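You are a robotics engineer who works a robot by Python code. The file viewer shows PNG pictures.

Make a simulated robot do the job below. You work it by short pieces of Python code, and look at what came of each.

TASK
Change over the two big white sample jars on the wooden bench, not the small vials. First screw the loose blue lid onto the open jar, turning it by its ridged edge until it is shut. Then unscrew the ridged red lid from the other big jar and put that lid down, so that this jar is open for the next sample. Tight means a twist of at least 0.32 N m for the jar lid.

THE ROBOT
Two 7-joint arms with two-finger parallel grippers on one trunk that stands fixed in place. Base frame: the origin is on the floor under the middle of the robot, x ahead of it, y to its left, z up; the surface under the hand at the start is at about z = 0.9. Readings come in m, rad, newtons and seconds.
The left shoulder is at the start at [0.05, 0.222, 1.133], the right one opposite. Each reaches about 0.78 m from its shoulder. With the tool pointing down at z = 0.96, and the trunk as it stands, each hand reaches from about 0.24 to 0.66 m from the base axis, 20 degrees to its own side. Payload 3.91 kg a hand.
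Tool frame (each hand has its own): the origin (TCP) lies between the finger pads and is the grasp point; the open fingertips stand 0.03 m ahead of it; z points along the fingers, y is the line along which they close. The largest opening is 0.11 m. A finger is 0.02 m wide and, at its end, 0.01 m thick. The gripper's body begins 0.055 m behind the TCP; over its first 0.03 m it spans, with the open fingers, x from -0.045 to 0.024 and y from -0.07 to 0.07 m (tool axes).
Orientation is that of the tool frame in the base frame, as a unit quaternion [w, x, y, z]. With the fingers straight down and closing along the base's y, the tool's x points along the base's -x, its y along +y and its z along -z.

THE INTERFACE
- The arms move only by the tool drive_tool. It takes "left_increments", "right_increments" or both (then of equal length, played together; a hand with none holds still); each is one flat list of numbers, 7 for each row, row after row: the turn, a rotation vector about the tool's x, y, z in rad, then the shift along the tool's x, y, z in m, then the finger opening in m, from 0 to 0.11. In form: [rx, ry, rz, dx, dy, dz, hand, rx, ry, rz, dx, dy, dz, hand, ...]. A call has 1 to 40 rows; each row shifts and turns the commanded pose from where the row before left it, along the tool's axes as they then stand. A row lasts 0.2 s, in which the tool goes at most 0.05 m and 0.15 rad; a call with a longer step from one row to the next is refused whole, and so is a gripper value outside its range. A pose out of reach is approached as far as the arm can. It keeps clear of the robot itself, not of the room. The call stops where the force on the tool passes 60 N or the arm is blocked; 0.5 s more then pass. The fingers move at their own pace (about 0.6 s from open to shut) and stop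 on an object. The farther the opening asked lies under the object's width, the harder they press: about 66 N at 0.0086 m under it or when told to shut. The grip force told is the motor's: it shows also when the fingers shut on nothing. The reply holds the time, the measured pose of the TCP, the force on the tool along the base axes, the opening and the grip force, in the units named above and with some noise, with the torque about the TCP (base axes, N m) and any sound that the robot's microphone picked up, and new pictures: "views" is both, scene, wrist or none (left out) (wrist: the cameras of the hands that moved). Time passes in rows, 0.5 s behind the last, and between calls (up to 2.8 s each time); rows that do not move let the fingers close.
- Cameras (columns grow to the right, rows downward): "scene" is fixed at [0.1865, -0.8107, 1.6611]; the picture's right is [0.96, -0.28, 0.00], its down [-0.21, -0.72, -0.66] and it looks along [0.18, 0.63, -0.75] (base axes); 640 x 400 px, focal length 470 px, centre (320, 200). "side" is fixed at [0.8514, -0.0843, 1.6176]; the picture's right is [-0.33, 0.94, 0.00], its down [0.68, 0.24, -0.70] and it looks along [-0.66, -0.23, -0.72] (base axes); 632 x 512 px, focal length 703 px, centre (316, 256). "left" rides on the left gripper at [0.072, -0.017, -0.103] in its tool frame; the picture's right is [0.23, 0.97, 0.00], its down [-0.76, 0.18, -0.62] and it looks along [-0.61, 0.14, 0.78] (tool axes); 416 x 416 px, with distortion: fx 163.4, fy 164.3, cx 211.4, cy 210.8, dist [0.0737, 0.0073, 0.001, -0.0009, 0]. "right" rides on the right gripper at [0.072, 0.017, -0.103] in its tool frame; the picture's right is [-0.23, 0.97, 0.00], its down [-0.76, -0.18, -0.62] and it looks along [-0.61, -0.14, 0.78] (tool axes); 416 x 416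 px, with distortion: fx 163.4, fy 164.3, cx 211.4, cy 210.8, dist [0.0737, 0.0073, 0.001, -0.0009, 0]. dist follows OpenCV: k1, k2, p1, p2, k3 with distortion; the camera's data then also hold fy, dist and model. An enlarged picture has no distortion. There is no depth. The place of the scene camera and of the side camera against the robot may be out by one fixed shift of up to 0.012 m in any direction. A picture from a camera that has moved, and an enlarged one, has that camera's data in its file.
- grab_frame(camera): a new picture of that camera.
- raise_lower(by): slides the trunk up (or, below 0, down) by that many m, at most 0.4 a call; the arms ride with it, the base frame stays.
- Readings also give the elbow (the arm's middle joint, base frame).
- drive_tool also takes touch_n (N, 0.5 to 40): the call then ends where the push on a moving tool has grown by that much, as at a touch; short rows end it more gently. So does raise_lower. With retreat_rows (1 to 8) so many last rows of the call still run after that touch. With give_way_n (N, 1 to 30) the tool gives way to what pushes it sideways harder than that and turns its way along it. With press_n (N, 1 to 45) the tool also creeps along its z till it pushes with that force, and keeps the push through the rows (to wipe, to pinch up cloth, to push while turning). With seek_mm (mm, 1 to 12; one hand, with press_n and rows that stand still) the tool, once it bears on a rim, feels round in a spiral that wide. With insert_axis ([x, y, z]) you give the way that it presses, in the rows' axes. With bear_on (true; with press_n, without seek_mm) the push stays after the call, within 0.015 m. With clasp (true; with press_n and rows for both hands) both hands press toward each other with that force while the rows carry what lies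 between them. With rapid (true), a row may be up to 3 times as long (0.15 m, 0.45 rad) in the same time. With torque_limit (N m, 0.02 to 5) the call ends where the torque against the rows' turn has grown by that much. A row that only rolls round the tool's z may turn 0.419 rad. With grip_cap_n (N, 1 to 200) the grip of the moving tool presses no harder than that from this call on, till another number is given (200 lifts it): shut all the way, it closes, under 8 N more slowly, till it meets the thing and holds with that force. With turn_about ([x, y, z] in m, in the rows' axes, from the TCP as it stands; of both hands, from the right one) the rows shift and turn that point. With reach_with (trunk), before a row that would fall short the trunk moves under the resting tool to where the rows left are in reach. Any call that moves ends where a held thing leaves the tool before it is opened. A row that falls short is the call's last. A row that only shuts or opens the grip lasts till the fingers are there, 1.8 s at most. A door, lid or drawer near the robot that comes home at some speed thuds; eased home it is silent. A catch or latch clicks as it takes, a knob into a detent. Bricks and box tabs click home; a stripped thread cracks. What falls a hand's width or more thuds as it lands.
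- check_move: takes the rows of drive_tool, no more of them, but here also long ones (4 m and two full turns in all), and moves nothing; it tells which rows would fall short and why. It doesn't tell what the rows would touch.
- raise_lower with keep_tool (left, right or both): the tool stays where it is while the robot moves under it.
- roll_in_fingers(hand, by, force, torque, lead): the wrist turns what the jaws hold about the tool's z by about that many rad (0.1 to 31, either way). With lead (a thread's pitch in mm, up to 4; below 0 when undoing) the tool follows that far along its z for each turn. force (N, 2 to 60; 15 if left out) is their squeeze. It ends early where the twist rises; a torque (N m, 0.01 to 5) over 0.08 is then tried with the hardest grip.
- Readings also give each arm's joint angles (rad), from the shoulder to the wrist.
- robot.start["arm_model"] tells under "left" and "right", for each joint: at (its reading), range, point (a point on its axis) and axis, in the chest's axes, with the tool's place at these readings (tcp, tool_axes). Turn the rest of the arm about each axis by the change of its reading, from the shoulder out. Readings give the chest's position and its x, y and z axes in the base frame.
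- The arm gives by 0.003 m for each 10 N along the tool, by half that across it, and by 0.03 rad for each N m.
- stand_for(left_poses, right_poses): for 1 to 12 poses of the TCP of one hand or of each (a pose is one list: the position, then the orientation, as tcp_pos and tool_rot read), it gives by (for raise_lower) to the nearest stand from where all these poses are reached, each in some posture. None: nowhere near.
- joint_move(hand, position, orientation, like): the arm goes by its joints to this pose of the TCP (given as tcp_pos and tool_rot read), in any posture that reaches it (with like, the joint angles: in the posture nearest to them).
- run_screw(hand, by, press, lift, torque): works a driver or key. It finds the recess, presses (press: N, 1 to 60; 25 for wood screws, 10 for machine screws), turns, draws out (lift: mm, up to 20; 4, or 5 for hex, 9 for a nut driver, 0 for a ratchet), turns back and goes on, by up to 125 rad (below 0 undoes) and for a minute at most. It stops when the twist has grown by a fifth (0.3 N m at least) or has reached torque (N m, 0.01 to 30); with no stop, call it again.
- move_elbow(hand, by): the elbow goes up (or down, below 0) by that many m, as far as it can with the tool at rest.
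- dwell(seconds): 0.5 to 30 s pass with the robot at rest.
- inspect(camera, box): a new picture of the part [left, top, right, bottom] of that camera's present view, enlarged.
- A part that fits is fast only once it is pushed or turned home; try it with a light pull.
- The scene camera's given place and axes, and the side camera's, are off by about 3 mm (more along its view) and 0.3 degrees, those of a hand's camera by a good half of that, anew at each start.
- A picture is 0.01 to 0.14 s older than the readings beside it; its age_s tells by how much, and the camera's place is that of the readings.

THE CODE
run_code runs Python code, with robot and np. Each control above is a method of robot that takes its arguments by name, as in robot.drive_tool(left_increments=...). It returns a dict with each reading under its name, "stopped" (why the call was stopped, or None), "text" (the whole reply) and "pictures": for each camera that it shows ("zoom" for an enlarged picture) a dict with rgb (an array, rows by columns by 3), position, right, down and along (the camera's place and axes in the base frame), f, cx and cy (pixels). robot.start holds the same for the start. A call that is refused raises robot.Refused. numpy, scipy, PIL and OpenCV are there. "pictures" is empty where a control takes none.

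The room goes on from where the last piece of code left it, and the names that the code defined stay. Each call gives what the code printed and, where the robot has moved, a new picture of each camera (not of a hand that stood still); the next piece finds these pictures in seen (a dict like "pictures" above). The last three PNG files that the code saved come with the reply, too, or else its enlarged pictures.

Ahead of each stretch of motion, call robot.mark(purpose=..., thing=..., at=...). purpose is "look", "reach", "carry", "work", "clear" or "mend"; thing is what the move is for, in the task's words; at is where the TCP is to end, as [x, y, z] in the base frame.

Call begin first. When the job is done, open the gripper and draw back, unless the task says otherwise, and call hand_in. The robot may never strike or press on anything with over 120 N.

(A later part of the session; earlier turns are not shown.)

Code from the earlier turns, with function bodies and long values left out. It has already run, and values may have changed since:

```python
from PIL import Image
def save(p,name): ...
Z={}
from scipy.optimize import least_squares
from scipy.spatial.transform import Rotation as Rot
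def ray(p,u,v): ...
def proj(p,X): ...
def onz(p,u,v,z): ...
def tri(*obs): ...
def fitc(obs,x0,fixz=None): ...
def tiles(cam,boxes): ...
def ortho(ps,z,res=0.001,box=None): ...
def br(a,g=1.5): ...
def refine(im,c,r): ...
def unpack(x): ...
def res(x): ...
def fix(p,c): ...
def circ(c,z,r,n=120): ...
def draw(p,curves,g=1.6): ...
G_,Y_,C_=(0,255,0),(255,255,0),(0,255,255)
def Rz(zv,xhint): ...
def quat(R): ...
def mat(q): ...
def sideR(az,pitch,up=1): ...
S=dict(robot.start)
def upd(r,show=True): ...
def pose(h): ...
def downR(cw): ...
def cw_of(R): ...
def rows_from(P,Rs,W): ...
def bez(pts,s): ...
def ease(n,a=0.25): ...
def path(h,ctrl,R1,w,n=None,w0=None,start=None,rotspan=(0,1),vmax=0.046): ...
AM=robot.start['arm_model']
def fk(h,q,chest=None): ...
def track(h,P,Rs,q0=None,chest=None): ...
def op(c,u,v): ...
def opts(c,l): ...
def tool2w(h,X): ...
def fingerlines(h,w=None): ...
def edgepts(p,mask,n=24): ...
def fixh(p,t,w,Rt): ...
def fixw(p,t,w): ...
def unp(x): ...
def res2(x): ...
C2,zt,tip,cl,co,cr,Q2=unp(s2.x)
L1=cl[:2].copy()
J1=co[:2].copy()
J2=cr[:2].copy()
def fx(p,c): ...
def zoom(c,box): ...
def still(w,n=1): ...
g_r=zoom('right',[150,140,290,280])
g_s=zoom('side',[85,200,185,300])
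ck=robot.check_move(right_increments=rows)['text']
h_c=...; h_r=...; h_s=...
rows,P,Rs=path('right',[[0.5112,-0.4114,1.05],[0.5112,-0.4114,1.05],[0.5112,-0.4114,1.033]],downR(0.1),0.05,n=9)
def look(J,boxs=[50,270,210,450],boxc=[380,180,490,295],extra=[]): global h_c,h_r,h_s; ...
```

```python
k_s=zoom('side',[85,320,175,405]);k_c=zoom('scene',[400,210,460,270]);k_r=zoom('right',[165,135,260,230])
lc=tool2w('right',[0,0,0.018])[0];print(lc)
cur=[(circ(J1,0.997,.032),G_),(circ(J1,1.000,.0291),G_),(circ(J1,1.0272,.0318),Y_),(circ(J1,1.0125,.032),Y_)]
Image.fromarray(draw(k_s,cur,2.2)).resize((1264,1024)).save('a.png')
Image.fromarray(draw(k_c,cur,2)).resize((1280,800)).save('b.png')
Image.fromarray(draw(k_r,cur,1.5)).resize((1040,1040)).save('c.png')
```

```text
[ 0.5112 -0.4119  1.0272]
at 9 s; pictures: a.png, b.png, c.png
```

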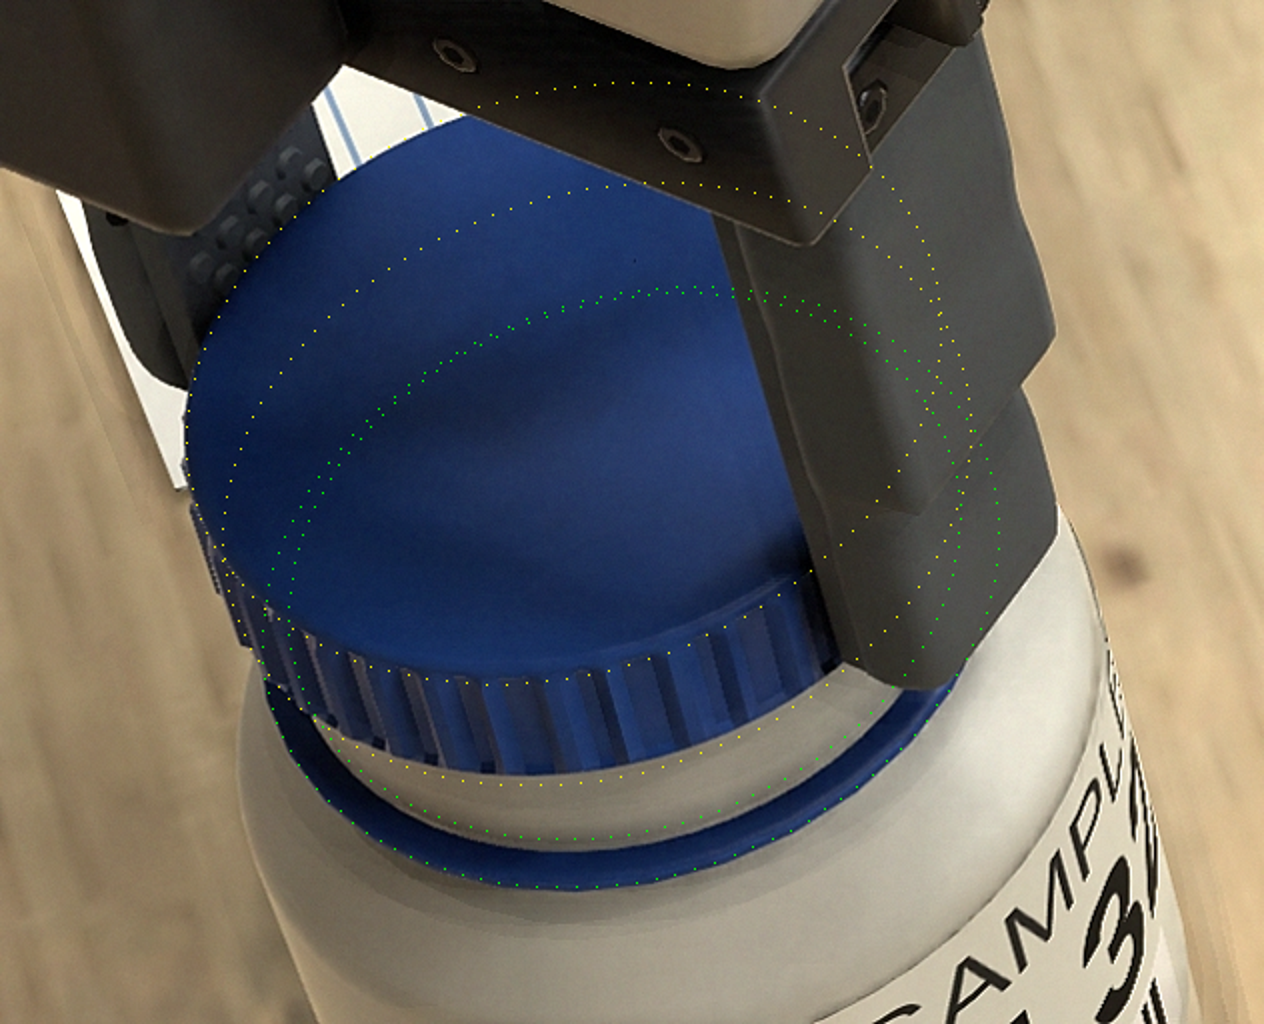

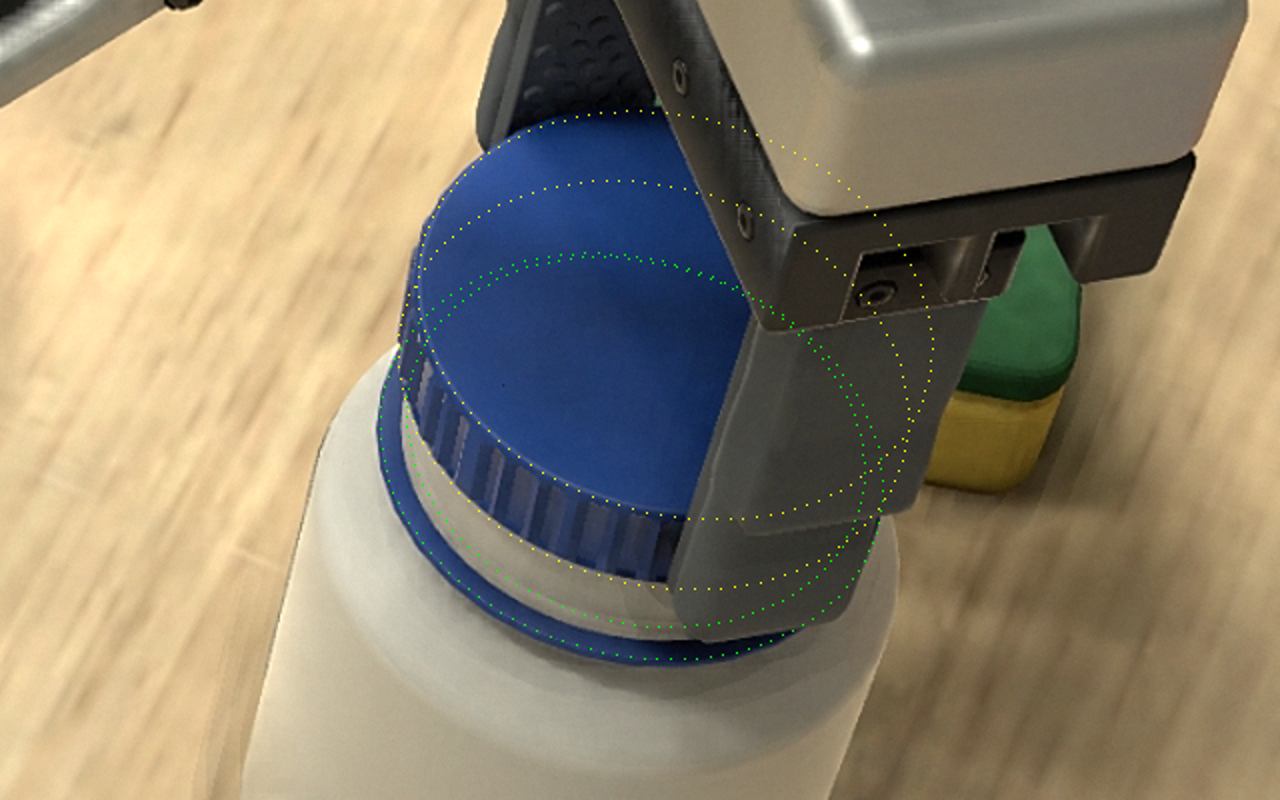

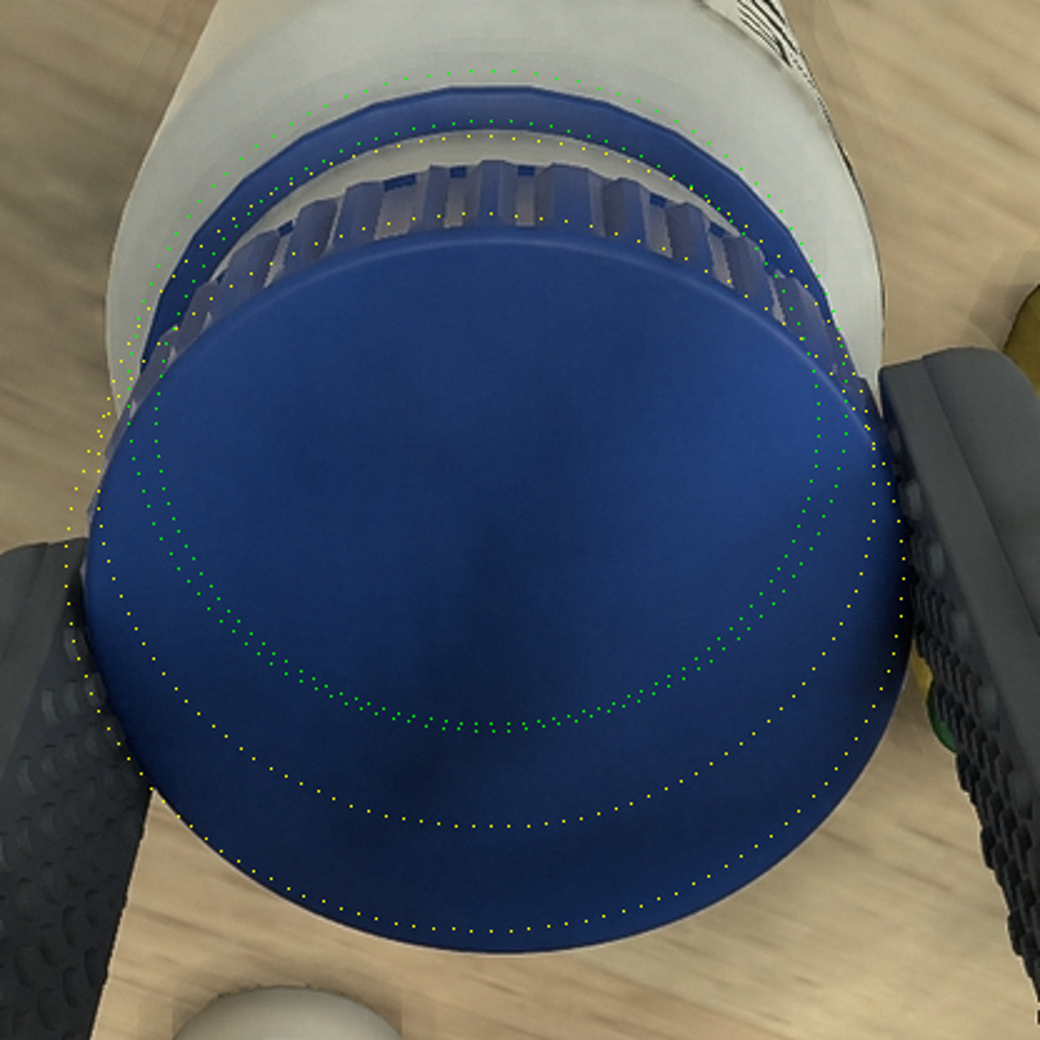

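```python
robot.mark(purpose='work',thing='blue lid',at=[0.5111,-0.4116,1.037])
r=upd(robot.drive_tool(right_increments=still(0.05,3),press_n=10,seek_mm=2,views='none'))
def close(J,bs=[85,320,175,405],bc=[400,210,460,270]):
    k_s=zoom('side',bs);k_c=zoom('scene',bc);k_r=zoom('right',[165,135,260,230])
    cur=[(circ(J,0.997,.032),G_),(circ(J,1.0154,.0318),Y_)]
    Image.fromarray(draw(k_s,cur,2.2)).save('a.png')
    Image.fromarray(draw(k_c,cur,2)).save('b.png')
    Image.fromarray(draw(k_r,[],1.5)).save('c.png')
close(J1)
```

```text
clock: 27.1
left_tcp_pos: [0.339, -0.029, 1.2073]
left_tool_rot: [0.001, 0.0, 1.0, 0.0]
left_contact_force: [-0.2, -0.2, -0.5]
left_mean force: [0.01, -0.05, -0.07]
left_ft_torque: [-0.02, 0.01, 0.01]
left_width: 0.1102
left_grip_force: 0.0
left_joint angles: [2.089, 0.106, -1.29, 1.449, -1.065, 1.929, -1.634]
left_elbow: [0.3073, 0.2337, 1.2896]
right_tcp_pos: [0.5107, -0.4138, 1.0381]
right_tool_rot: [0.002, 0.036, 0.999, 0.004]
right_contact_force: [0.2, 2.4, 9.2]
right_mean force: [0.19, -0.11, 7.6]
right_ft_torque: [0.18, 0.17, -0.07]
right_width: 0.0628
right_grip_force: 66.0
right_joint angles: [1.73, 0.972, -1.503, 1.189, -1.553, 1.784, -2.848]
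right_elbow: [0.2313, -0.4587, 1.1641]
right joints allow a turn about the tool's z of: [5.76, -0.175]
the right tool went since the first touch: [-0.0005, -0.001, -0.0002]
trunk travel left (down, up): [-0.376, 0.106]
chest position: [-0.001, 0.0002, 1.134]
chest axes: [[1.0, 0.0, 0.0007], [0.0, 1.0, -0.0008], [-0.0007, 0.0008, 1.0]]
at 27 s; pictures: scene, right, side, a.png, b.png, c.png
```

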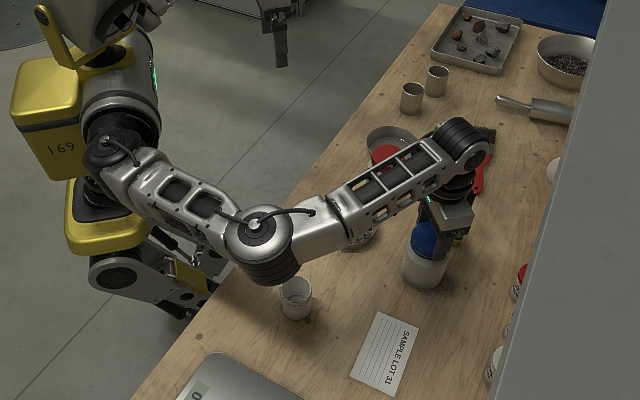

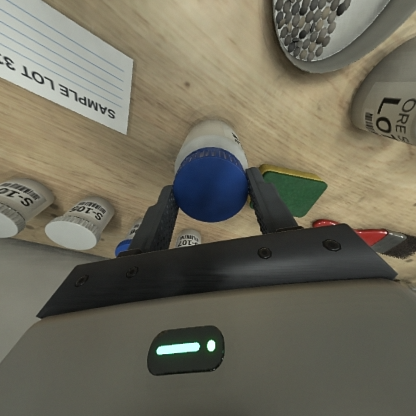

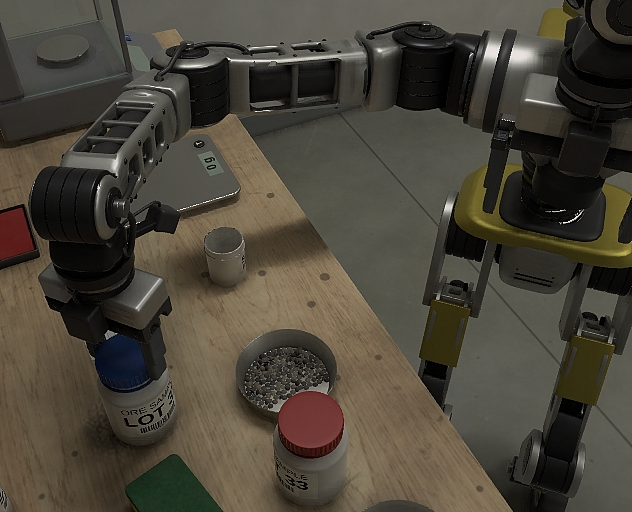

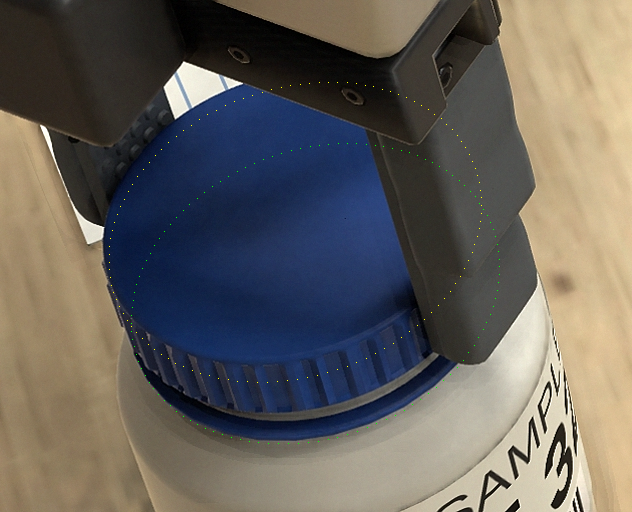

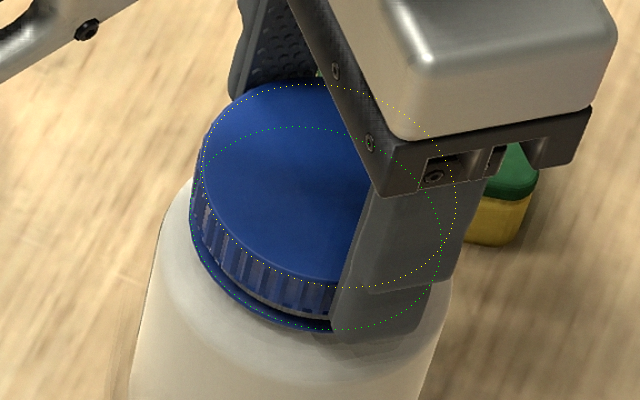

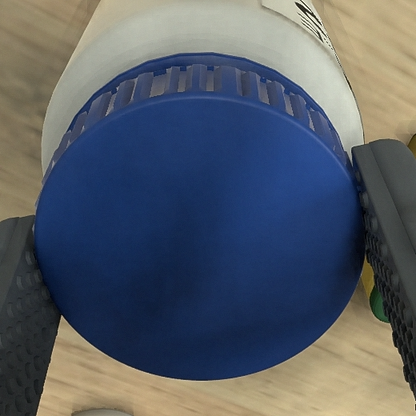

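```python
def roll(steps,w,dz=0.): 
    out=[]
    for a in steps: out+=[0.,0.,float(a),0.,0.,float(dz*a),float(w)]
    return out
def label(box=[95,370,190,450]): return zoom('side',box)
lab0=label()
rows=roll([0.12,0.25]+[0.32]*11+[0.2,0.11],0.05);rows[4]=0.001
robot.mark(purpose='work',thing='blue lid',at=[0.5107,-0.4128,1.034])
r=upd(robot.drive_tool(right_increments=rows,press_n=15,torque_limit=0.18,views='none'))
print(cw_of(pose('right')[1]))
lab1=label();close(J1)
Image.fromarray(br(np.hstack([lab0['rgb'],lab1['rgb']]),2)).save('c.png')
```

```text
clock: 30.7
left_tcp_pos: [0.3387, -0.0287, 1.2075]
left_tool_rot: [0.001, 0.0, 1.0, 0.0]
left_contact_force: [0.4, 0.1, -0.1]
left_ft_torque: [0.04, -0.02, -0.03]
left_width: 0.1102
left_grip_force: 0.0
left_joint angles: [2.089, 0.106, -1.29, 1.447, -1.065, 1.929, -1.634]
left_elbow: [0.3073, 0.2337, 1.2896]
right_tcp_pos: [0.5103, -0.4123, 1.0353]
right_tool_rot: [-0.002, 0.842, -0.54, 0.006]
right_contact_force: [0.5, 0.1, 13.6]
right_ft_torque: [-0.39, -0.09, 0.01]
right_width: 0.0628
right_grip_force: 65.4
right_joint angles: [1.66, 0.974, -1.396, 1.21, -1.618, 1.808, 1.374]
right_elbow: [0.2303, -0.457, 1.1541]
right joints allow a turn about the tool's z of: [1.571, -4.363]
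trunk travel left (down, up): [-0.376, 0.106]
chest position: [-0.0013, 0.0004, 1.134]
chest axes: [[1.0, 0.0, 0.001], [0.0, 1.0, -0.0011], [-0.001, 0.0011, 1.0]]
-2.0010801149924458
at 31 s; pictures: scene, right, side, a.png, b.png, c.png
```

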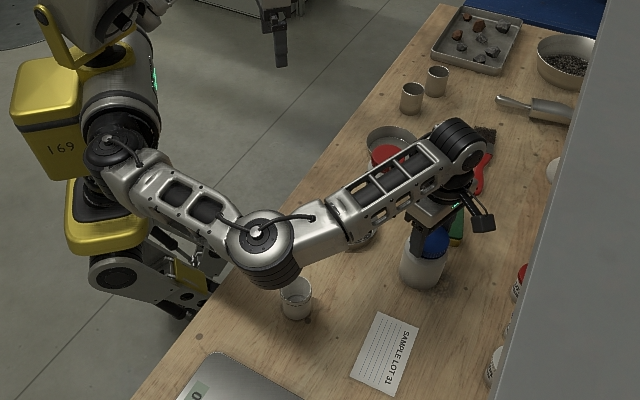

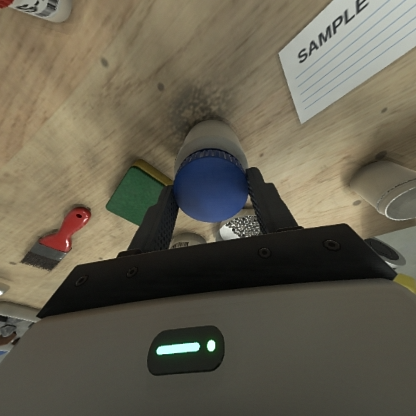

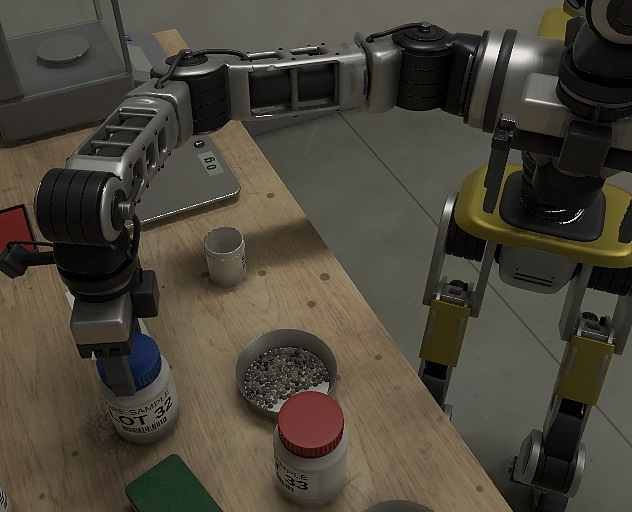

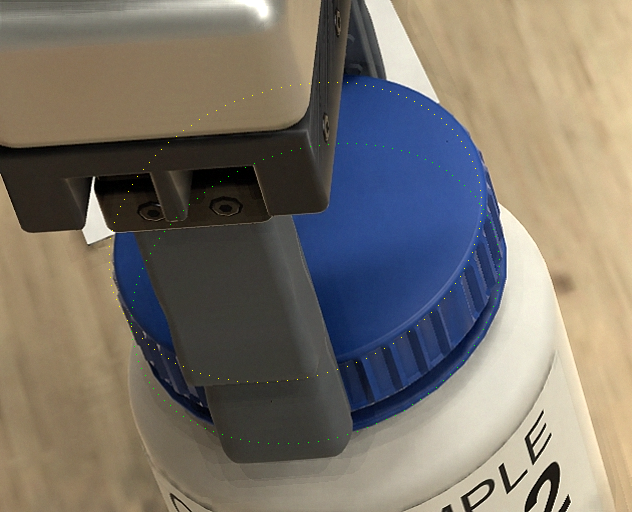

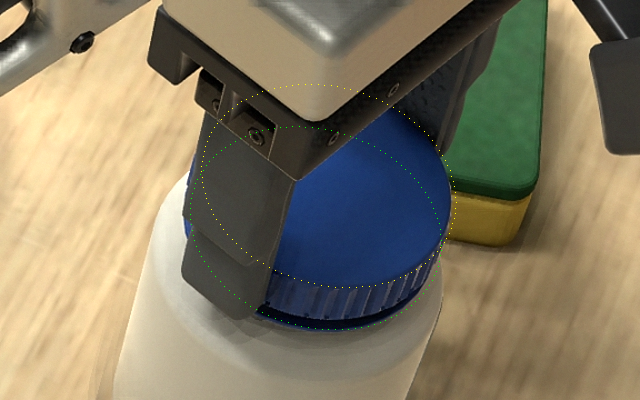

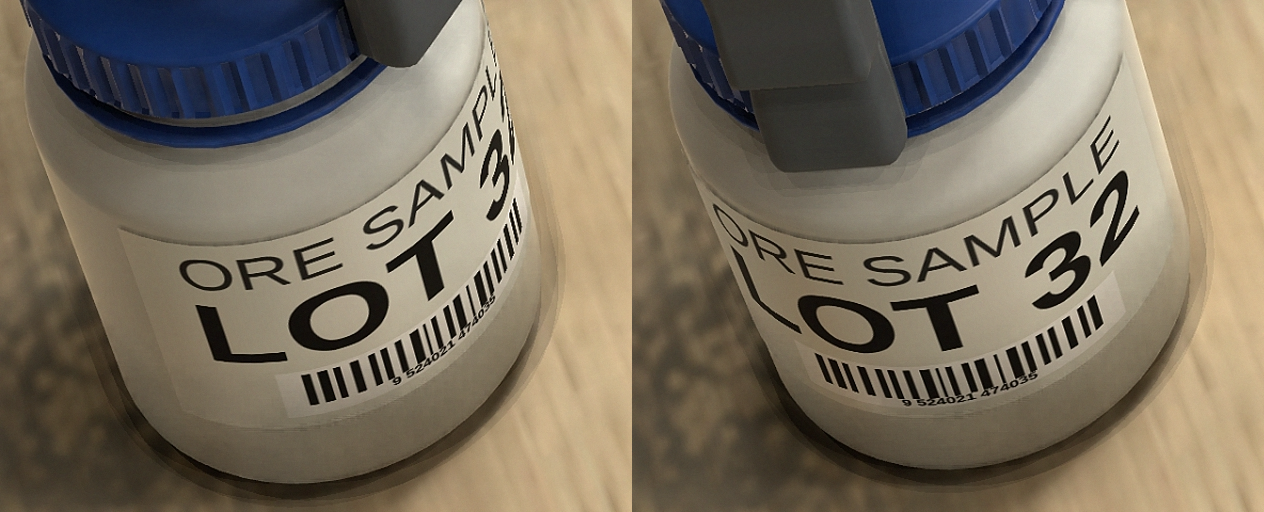

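```python
def cylang(p,u,v,J,r=0.038):
    d=ray(p,u,v);o=np.array(p['position']);a=d[:2]@d[:2];b=2*(o[:2]-J)@d[:2];c=(o[:2]-J)@(o[:2]-J)-r*r
    X=o+d*(-b-np.sqrt(b*b-4*a*c))/(2*a);return np.degrees(np.arctan2(X[1]-J[1],X[0]-J[0])),X[2]
so=fx(Z['s_open'],'side')
Jn=pose('right')[0][:2]
print('T foot start',cylang(so,392,354,J1),'before',cylang(lab0,438,301,J1+[0,-0.001]),'now',cylang(lab1,934-632,347,Jn+[-0.001,0.001]))
M=np.array([0.395,-0.29]);lift=0.06
RL=sideR(-58,8)
pLg=np.r_[M,0.957+lift]-0.004*RL[:,2];pLp=pLg-0.085*RL[:,2]
rowsL,PL,RsL=path('left',[[0.36,-0.08,1.14],pLp-0.07*RL[:,2]+[0,0,0.02],pLp],RL,0.11,rotspan=(0,0.95))
print(len(PL),robot.check_move(left_increments=rowsL)['text'])
QL=track('left',PL,RsL);print(QL[::3]);print(QL[-1],fk('left',QL[-1,:7])[2])
```

```text
T foot start (np.float64(66.64651543516827), np.float64(0.9417636312161977)) before (np.float64(69.13742537199572), np.float64(0.9387100447451252)) now (np.float64(30.019111783253745), np.float64(0.9434709819440248))
23 every row is in reach
[[ 2.0917  0.1088 -1.2887  1.4476 -1.0654  1.9303 -1.6338  0.      0.    ]
 [ 2.0393  0.1399 -1.2873  1.4754 -1.0514  1.8273 -1.5167  0.      0.    ]
 [ 1.9145  0.2263 -1.2862  1.6001 -1.0616  1.5466 -1.2396  0.      0.    ]
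 [ 1.7787  0.3238 -1.3131  1.7976 -1.1762  1.1724 -0.8944  0.      0.    ]
 [ 1.6666  0.3768 -1.4019  1.9948 -1.52    0.7816 -0.3847  0.      0.0001]
 [ 1.3391  0.2956 -1.3424  2.1191 -2.2955  0.7748  0.3256  0.      0.0001]
 [ 0.4989 -0.1005 -0.9702  2.0945 -2.8623  1.0399  0.0863  0.0021  0.0119]
 [ 0.0688 -0.4014 -0.7622  1.9962 -2.8623  0.9487 -0.4279  0.0123  0.0716]]
[ 0.0759 -0.4014 -0.7636  1.9832 -2.8623  0.9394 -0.4239  0.0123  0.0716] [[ 0.0487  0.1582  1.134 ]
 [ 0.0487  0.2226  1.134 ]
 [ 0.055   0.1877  1.052 ]
 [ 0.0835  0.0936  0.8673]
 [ 0.1469  0.042   0.9143]
 [ 0.267  -0.0416  1.0445]
 [ 0.2929 -0.0897  1.0385]]
at 31 s; pictures: scene, side
```

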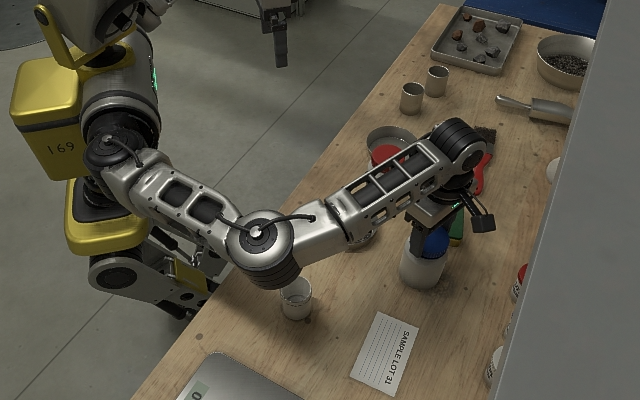

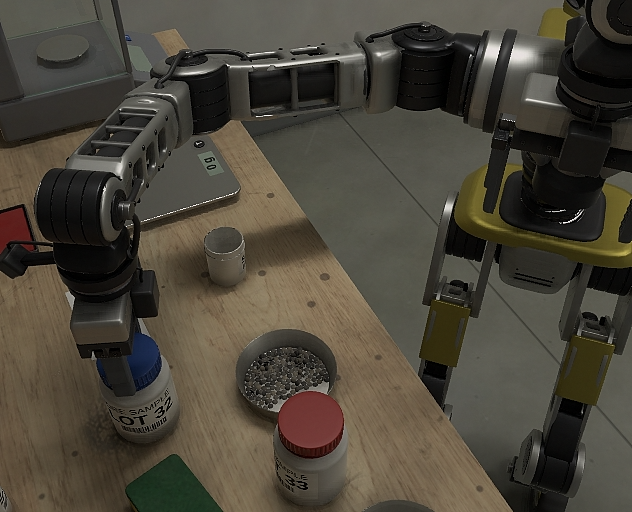

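```python
def ik_elb(h,p,R,ez,q0):
    rg=np.array(AM[h]['range'])
    def f(x):
        a,b,pp=fk(h,x);return np.r_[(a-p)*100,Rot.from_matrix(R.T@b).as_rotvec()*30,(pp[3,2]-ez)*5]
    s=least_squares(f,np.clip(q0,rg[:,0]+1e-3,rg[:,1]-1e-3),bounds=(rg[:,0],rg[:,1]));return s.x,np.abs(s.fun[:6]).max(),fk(h,s.x)[2][3]
R2=sideR(-50,8);p2g=np.r_[J2,0.957]-0.004*R2[:,2]
for nm,p,R in(('Mpre',pLp,RL),('M',pLg,RL),('J2pre',p2g-0.085*R2[:,2],R2),('J2',p2g,R2)):
    for ez in(1.15,1.05,0.95):
        for q0 in([1.5,0.2,-1.4,1.8,-2.5,0.7,0.5],[1.3,0.2,-1.3,1.8,0.3,-0.7,-2.4]):
            q,e,el=ik_elb('left',p,R,ez,np.array(q0));print(nm,ez,q.round(2),round(e,2),el.round(3))
seq=[(PL[-1],RL),(pLg,RL),(pLp,RL),(p2g-0.085*R2[:,2],R2),(p2g,R2)]
extra=rows_from([s[0] for s in seq],[s[1] for s in seq],[0.11]*5)
print(robot.check_move(left_increments=rowsL+extra)['text'])
```

```text
Mpre 1.15 [ 0.08 -0.4  -0.76  1.98 -2.86  0.94 -0.42] 1.94 [0.084 0.094 0.867]
Mpre 1.15 [ 1.65 -0.01 -1.9   1.99 -0.12 -0.98 -1.27] 0.0 [0.346 0.199 1.15 ]
Mpre 1.05 [ 0.08 -0.4  -0.76  1.98 -2.86  0.94 -0.42] 1.94 [0.084 0.094 0.867]
Mpre 1.05 [ 1.29  0.06 -1.64  1.99 -0.09 -0.94 -1.72] 0.0 [0.335 0.22  1.05 ]
Mpre 0.95 [ 0.08 -0.4  -0.76  1.98 -2.86  0.94 -0.42] 1.94 [0.084 0.094 0.867]
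Mpre 0.95 [ 0.89  0.03 -1.35  1.99 -0.03 -0.92 -2.24] 0.0 [0.283 0.211 0.95 ]
M 1.15 [ 0.43 -0.4  -0.85  1.59 -2.86  0.72 -0.14] 2.36 [0.172 0.092 0.896]
M 1.15 [ 1.65 -0.22 -1.93  1.6  -0.11 -0.79 -1.17] 0.0 [0.334 0.138 1.15 ]
M 1.05 [ 0.43 -0.4  -0.85  1.59 -2.86  0.72 -0.15] 2.35 [0.172 0.092 0.896]
M 1.05 [ 1.28 -0.15 -1.63  1.6  -0.08 -0.76 -1.72] 0.0 [0.328 0.159 1.05 ]
M 0.95 [ 0.43 -0.4  -0.85  1.59 -2.86  0.72 -0.15] 2.35 [0.172 0.092 0.895]
M 0.95 [ 0.86 -0.2  -1.27  1.6  -0.02 -0.73 -2.37] 0.0 [0.27  0.145 0.95 ]
J2pre 1.15 [ 0.36 -0.04 -0.75  1.84 -2.86  0.69 -0.02] 0.08 [0.168 0.197 0.862]
J2pre 1.15 [ 1.66  0.15 -2.14  1.84 -0.39 -0.86 -0.94] 0.0 [0.345 0.25  1.15 ]
J2pre 1.05 [ 0.36 -0.05 -0.74  1.84 -2.86  0.69 -0.03] 0.05 [0.166 0.196 0.861]
J2pre 1.05 [ 1.29  0.29 -1.75  1.84 -0.31 -0.72 -1.48] 0.0 [0.327 0.29  1.05 ]
J2pre 0.95 [ 0.35 -0.05 -0.74  1.84 -2.86  0.69 -0.04] 0.02 [0.165 0.194 0.861]
J2pre 0.95 [ 0.87  0.27 -1.3   1.84 -0.1  -0.63 -2.13] 0.0 [0.275 0.284 0.95 ]
J2 1.15 [ 0.55 -0.21 -0.77  1.43 -2.86  0.52 -0.02] 0.07 [0.21  0.148 0.895]
J2 1.15 [ 1.67 -0.11 -2.22  1.43 -0.39 -0.71 -0.73] 0.0 [0.342 0.173 1.15 ]
J2 1.05 [ 0.54 -0.21 -0.77  1.43 -2.86  0.52 -0.03] 0.04 [0.209 0.146 0.894]
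J2 1.05 [ 1.3   0.05 -1.74  1.43 -0.33 -0.56 -1.39] 0.0 [0.335 0.217 1.05 ]
J2 0.95 [ 0.53 -0.22 -0.76  1.43 -2.86  0.53 -0.04] 0.02 [0.208 0.145 0.894]
J2 0.95 [ 0.88  0.01 -1.23  1.43 -0.05 -0.47 -2.27] 0.0 [0.283 0.207 0.95 ]
every row is in reach
at 31 s; pictures: scene, side
```

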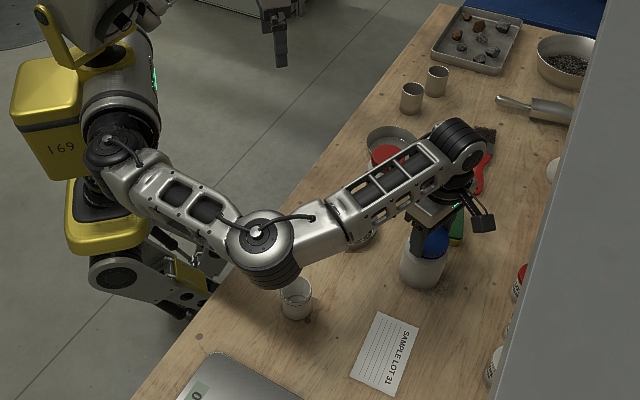

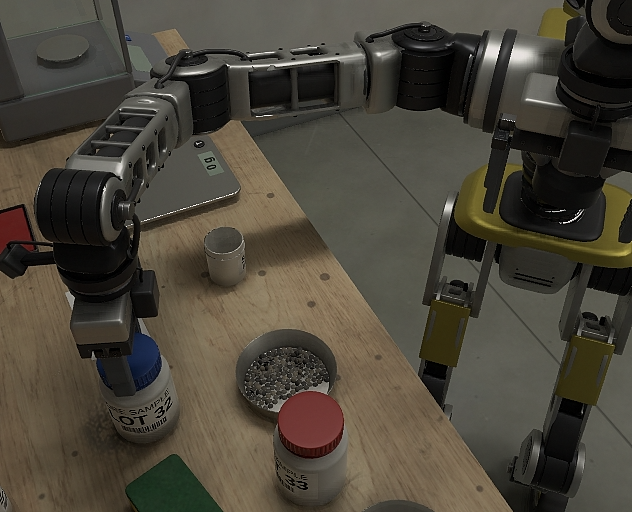

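```python
RL=sideR(-55,8);M=np.array([0.395,-0.285])
pLg=np.r_[M,0.957+lift]-0.004*RL[:,2]
qM,e,el=ik_elb('left',pLg,RL,1.09,np.array([1.4,-0.15,-1.7,1.6,-0.1,-0.8,-1.5]));print(qM,e,el)
def handpts(w=0.11):
    L=[]
    for s in(-1,1):
        for z in(0.03,0,-0.03,-0.055):
            for x in(-.012,.012):
                for y in(w/2,w/2+0.016): L.append((x,s*y,z))
    for x in(-.045,0,.03):
        for y in np.linspace(-.072,.072,7):
            for z in(-.055,-.08,-.11): L.append((x,y,z))
    for x in(.06,.11):
        for y in(-.04,.04):
            for z in(-.095,-.14):L.append((x,y,z))
    return np.array(L)
HP=handpts()
def cyl_d(X,c,r,ztop):
    a=np.linalg.norm(X[:,:2]-c,axis=1)-r;b=X[:,2]-ztop
    return np.where((a>0)&(b>0),np.hypot(a,b),np.maximum(a,b)).min()
PB=np.array([0.4138,-0.2737]);EB=np.array([0.5823,-0.0899]);VI=np.array([0.2723,-0.4149])
q0=np.array(S['left_joint angles'])
for t in np.linspace(0,1,11):
    p,R,pp=fk('left',q0+(qM-q0)*t);X=HP@R.T+p
    print(round(t,1),p,'J2',round(cyl_d(X,J2,.038,1.016),3),'minz',round(X[:,2].min(),3),'minx',round(X[:,0].min(),3))
# right arm's carry
pr,Rr=pose('right');cw0=cw_of(Rr)%(2*np.pi)
rowsR,PR,RsR=path('right',[[*pr[:2],1.10],[0.47,-0.385,1.096],[*M,1.096]],downR(cw0-0.9),0.05,rotspan=(0.1,0.9))
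print(PR,track('right',PR,RsR)[-1]);print(robot.check_move(right_increments=rowsR)['text'])
```

```text
[ 1.431  -0.1703 -1.7543  1.6243 -0.0937 -0.849  -1.4928] 8.132383655379272e-12 [0.3353 0.1528 1.09  ]
0.0 [ 0.3385 -0.0297  1.2061] J2 0.224 minz 1.176 minx 0.229
0.1 [ 0.3224 -0.0861  1.1759] J2 0.21 minz 1.13 minx 0.228
0.2 [ 0.3038 -0.1386  1.1579] J2 0.214 minz 1.099 minx 0.223
0.3 [ 0.2887 -0.1858  1.1502] J2 0.202 minz 1.084 minx 0.218
0.4 [ 0.2821 -0.2266  1.1489] J2 0.191 minz 1.082 minx 0.217
0.5 [ 0.2865 -0.2601  1.1486] J2 0.181 minz 1.087 minx 0.222
0.6 [ 0.3017 -0.2852  1.1435] J2 0.157 minz 1.076 minx 0.231
0.7 [ 0.3249 -0.3009  1.129 ] J2 0.121 minz 1.062 minx 0.251
0.8 [ 0.3515 -0.3061  1.1027] J2 0.084 minz 1.042 minx 0.259
0.9 [ 0.3759 -0.2999  1.0645] J2 0.054 minz 1.015 minx 0.266
1.0 [ 0.3927 -0.2818  1.0176] J2 0.036 minz 0.981 minx 0.268
[[ 0.5103 -0.4123  1.0353]
 [ 0.5101 -0.4121  1.0435]
 [ 0.5072 -0.41    1.0616]
 [ 0.4953 -0.4     1.0815]
 [ 0.4782 -0.3835  1.0908]
 [ 0.4607 -0.3651  1.0944]
 [ 0.4437 -0.346   1.0957]
 [ 0.4272 -0.3263  1.096 ]
 [ 0.4112 -0.3062  1.096 ]
 [ 0.3999 -0.2916  1.096 ]
 [ 0.395  -0.285   1.096 ]] [ 1.7592  1.0575 -1.2876  1.8549 -1.342   1.9693  1.0978  0.      0.    ]
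every row is in reach
at 31 s; pictures: scene, side
```

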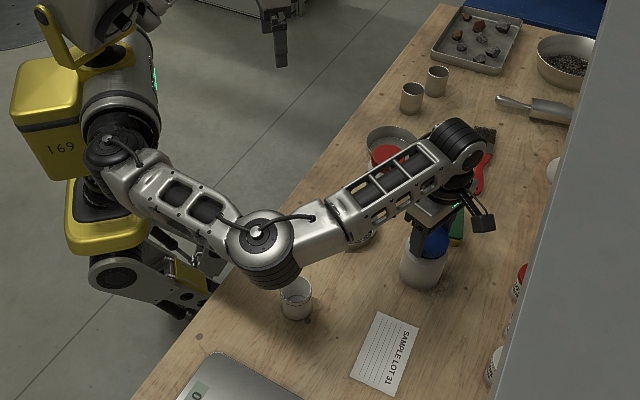

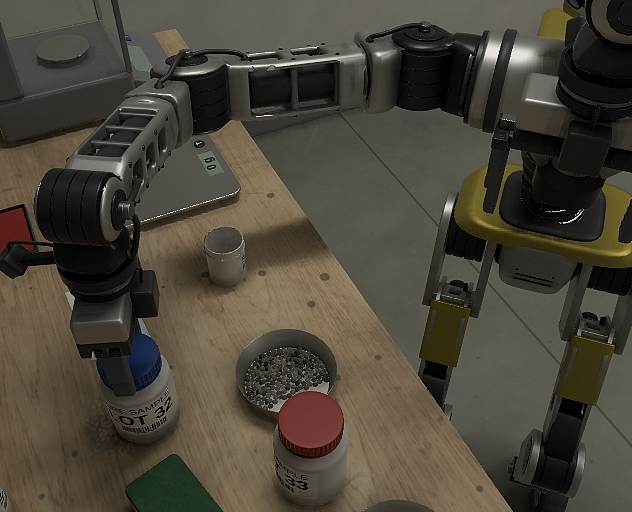

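```python
robot.mark(purpose='reach',thing='open jar (to hold it while the blue lid is tightened)',at=[float(x) for x in pLg])
r=upd(robot.joint_move(hand='left',position=[float(x) for x in pLg],orientation=quat(RL),like=[float(x) for x in qM]))
if not r['stopped']:
    pr,Rr=pose('right')
    rows,P,Rs=path('right',[[*pr[:2],1.047]],downR(cw0),0.05,n=3)
    robot.mark(purpose='carry',thing='jar with the blue lid',at=[float(M[0]),float(M[1]),1.096])
    r=upd(robot.drive_tool(right_increments=rows+still(0.05,2),views='none'))
    look(J1)
```

```text
clock: 35.4
left_tcp_pos: [0.3933, -0.2818, 1.0188]
left_tool_rot: [0.304, 0.668, -0.348, 0.583]
left_contact_force: [0.0, 0.7, -0.4]
left_ft_torque: [-0.02, 0.05, -0.03]
left_width: 0.1102
left_grip_force: 0.2
left_joint angles: [1.417, -0.171, -1.759, 1.618, -0.112, -0.846, -1.485]
left_elbow: [0.3357, 0.1497, 1.0903]
right_tcp_pos: [0.5103, -0.412, 1.0353]
right_tool_rot: [-0.002, 0.841, -0.541, 0.006]
right_contact_force: [0.9, 0.6, 13.9]
right_ft_torque: [-0.28, -0.11, 0.02]
right_width: 0.0628
right_grip_force: 66.4
right_joint angles: [1.651, 0.976, -1.398, 1.213, -1.62, 1.799, 1.379]
right_elbow: [0.2323, -0.4573, 1.1544]
trunk travel left (down, up): [-0.376, 0.106]
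chest position: [-0.0013, 0.001, 1.1366]
chest axes: [[1.0, 0.0, 0.0012], [0.0, 1.0, -0.0011], [-0.0012, 0.0011, 1.0]]
clock: 36.4
left_tcp_pos: [0.3942, -0.2819, 1.018]
left_tool_rot: [0.303, 0.669, -0.348, 0.582]
left_contact_force: [-1.2, 0.4, -0.5]
left_mean force: [0.48, 0.02, -0.01]
left_ft_torque: [0.01, -0.01, 0.02]
left_width: 0.1102
left_grip_force: 0.1
left_joint angles: [1.419, -0.171, -1.759, 1.618, -0.112, -0.846, -1.487]
left_elbow: [0.338, 0.153, 1.0936]
right_tcp_pos: [0.5106, -0.4126, 1.0382]
right_tool_rot: [0.002, 0.841, -0.541, -0.004]
right_contact_force: [-0.1, -0.5, -0.6]
right_mean force: [0.03, -0.04, -1.0]
right_ft_torque: [0.02, -0.01, 0.01]
right_width: 0.0628
right_grip_force: 65.7
right_joint angles: [1.66, 0.963, -1.398, 1.189, -1.614, 1.826, 1.367]
right_elbow: [0.2359, -0.4511, 1.1564]
right joints allow a turn about the tool's z of: [1.571, -4.363]
trunk travel left (down, up): [-0.38, 0.102]
chest position: [-0.001, -0.0002, 1.1388]
chest axes: [[1.0, 0.0, -0.0001], [0.0, 1.0, 0.0001], [0.0001, -0.0001, 1.0]]
at 36 s; pictures: scene, right, left, side, a.png, b.png, c.png
```

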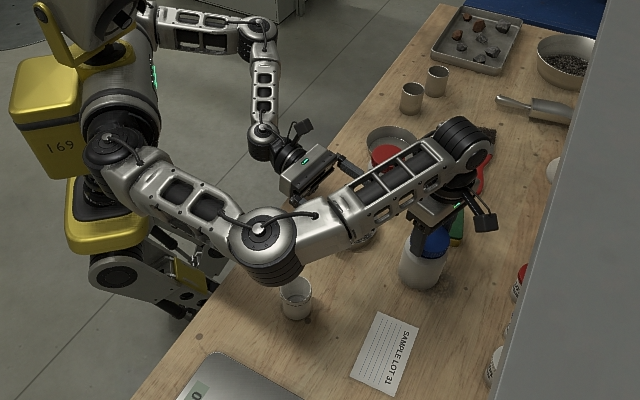

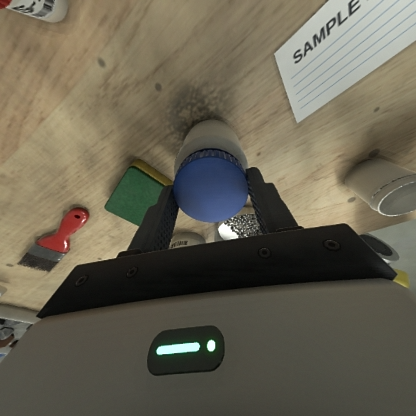

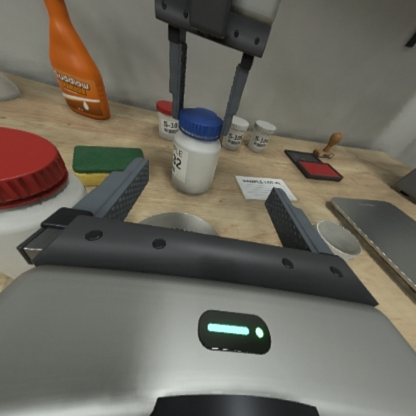

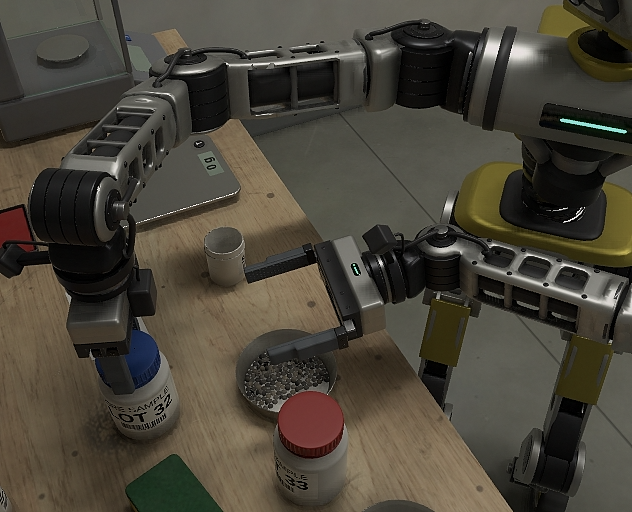

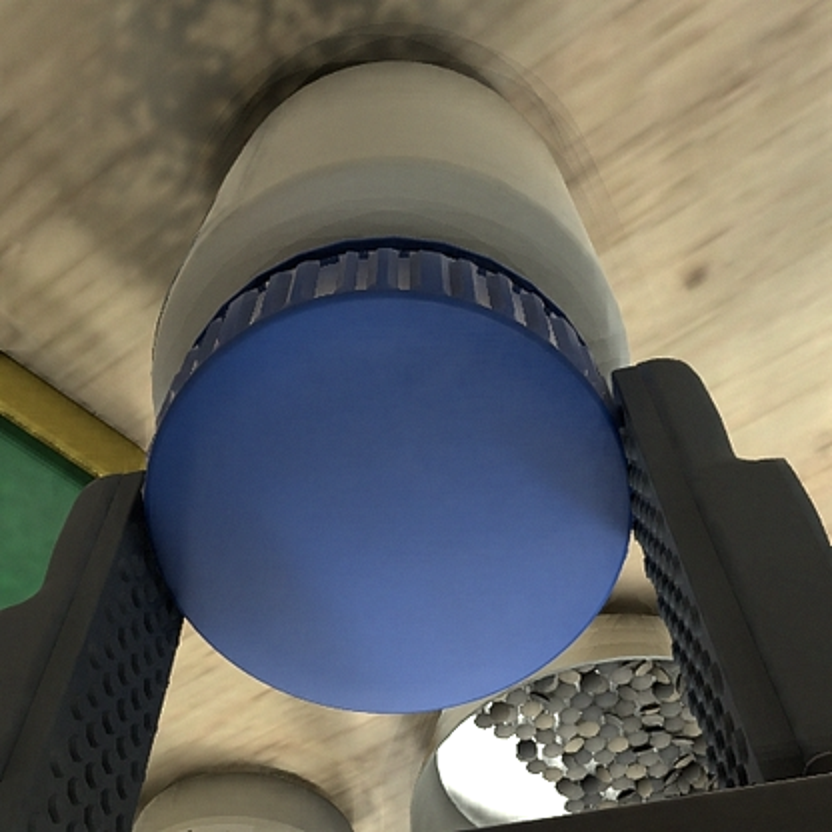

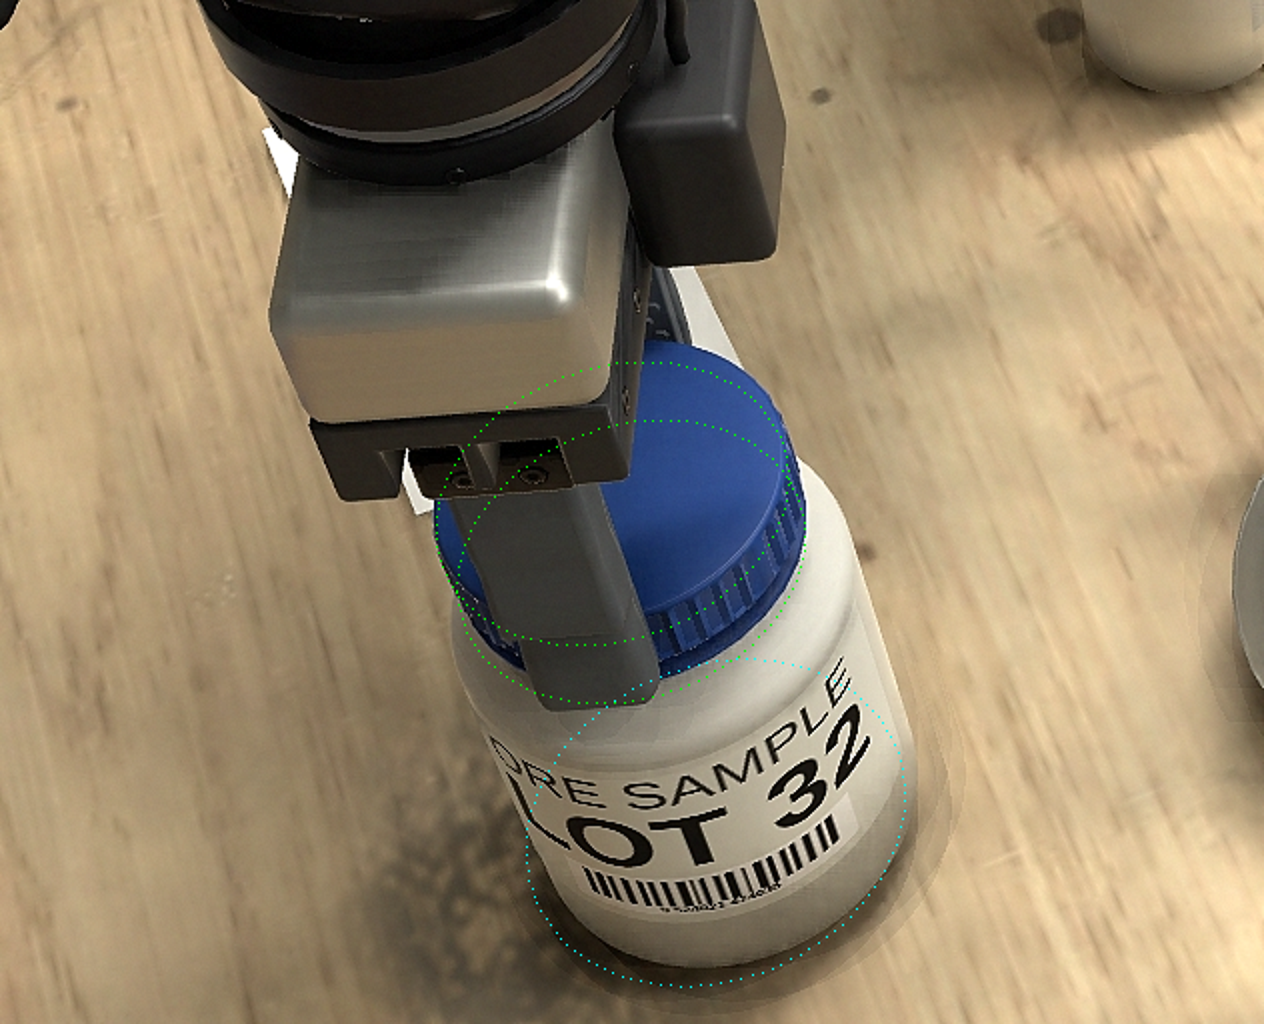

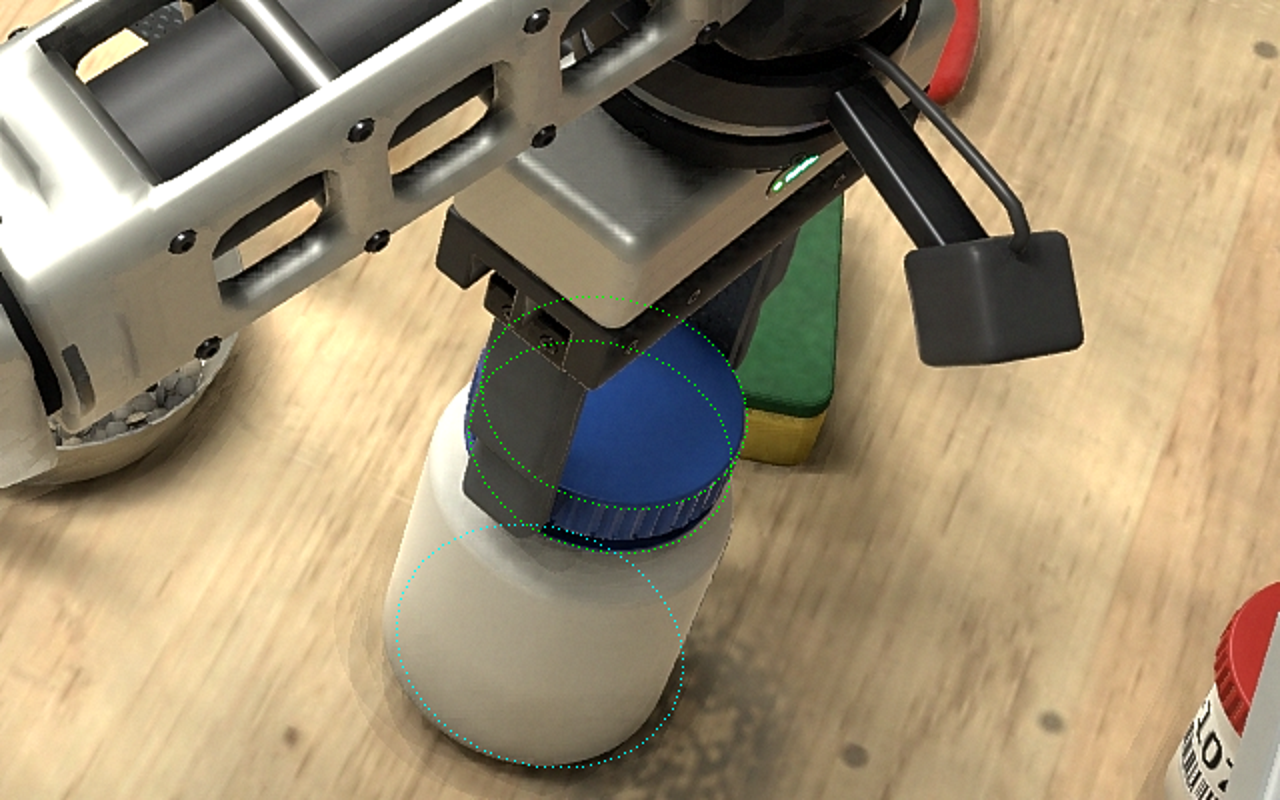

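```python
l1=zoom('left',[150,95,250,200]);l2=zoom('left',[168,100,232,150])
pr,Rr=pose('right')
cur=[(circ(pr,pr[2]-0.018,.0318),Y_),(circ(pr,pr[2]-0.032,.0318),Y_),(circ(pr,pr[2]-0.128,.038),C_),(circ(pr,pr[2]-0.055,.038),C_)]
Image.fromarray(draw(l1,cur,1.5)).resize((1040,1040)).save('a.png')
Image.fromarray(br(l2['rgb'],1.8)).resize((1040,1040)).save('b.png')
Image.fromarray(br(zoom('side',[95,335,175,400])['rgb'],2.2)).resize((1264,1024)).save('c.png')
```

```text
at 36 s; pictures: a.png, b.png, c.png
```

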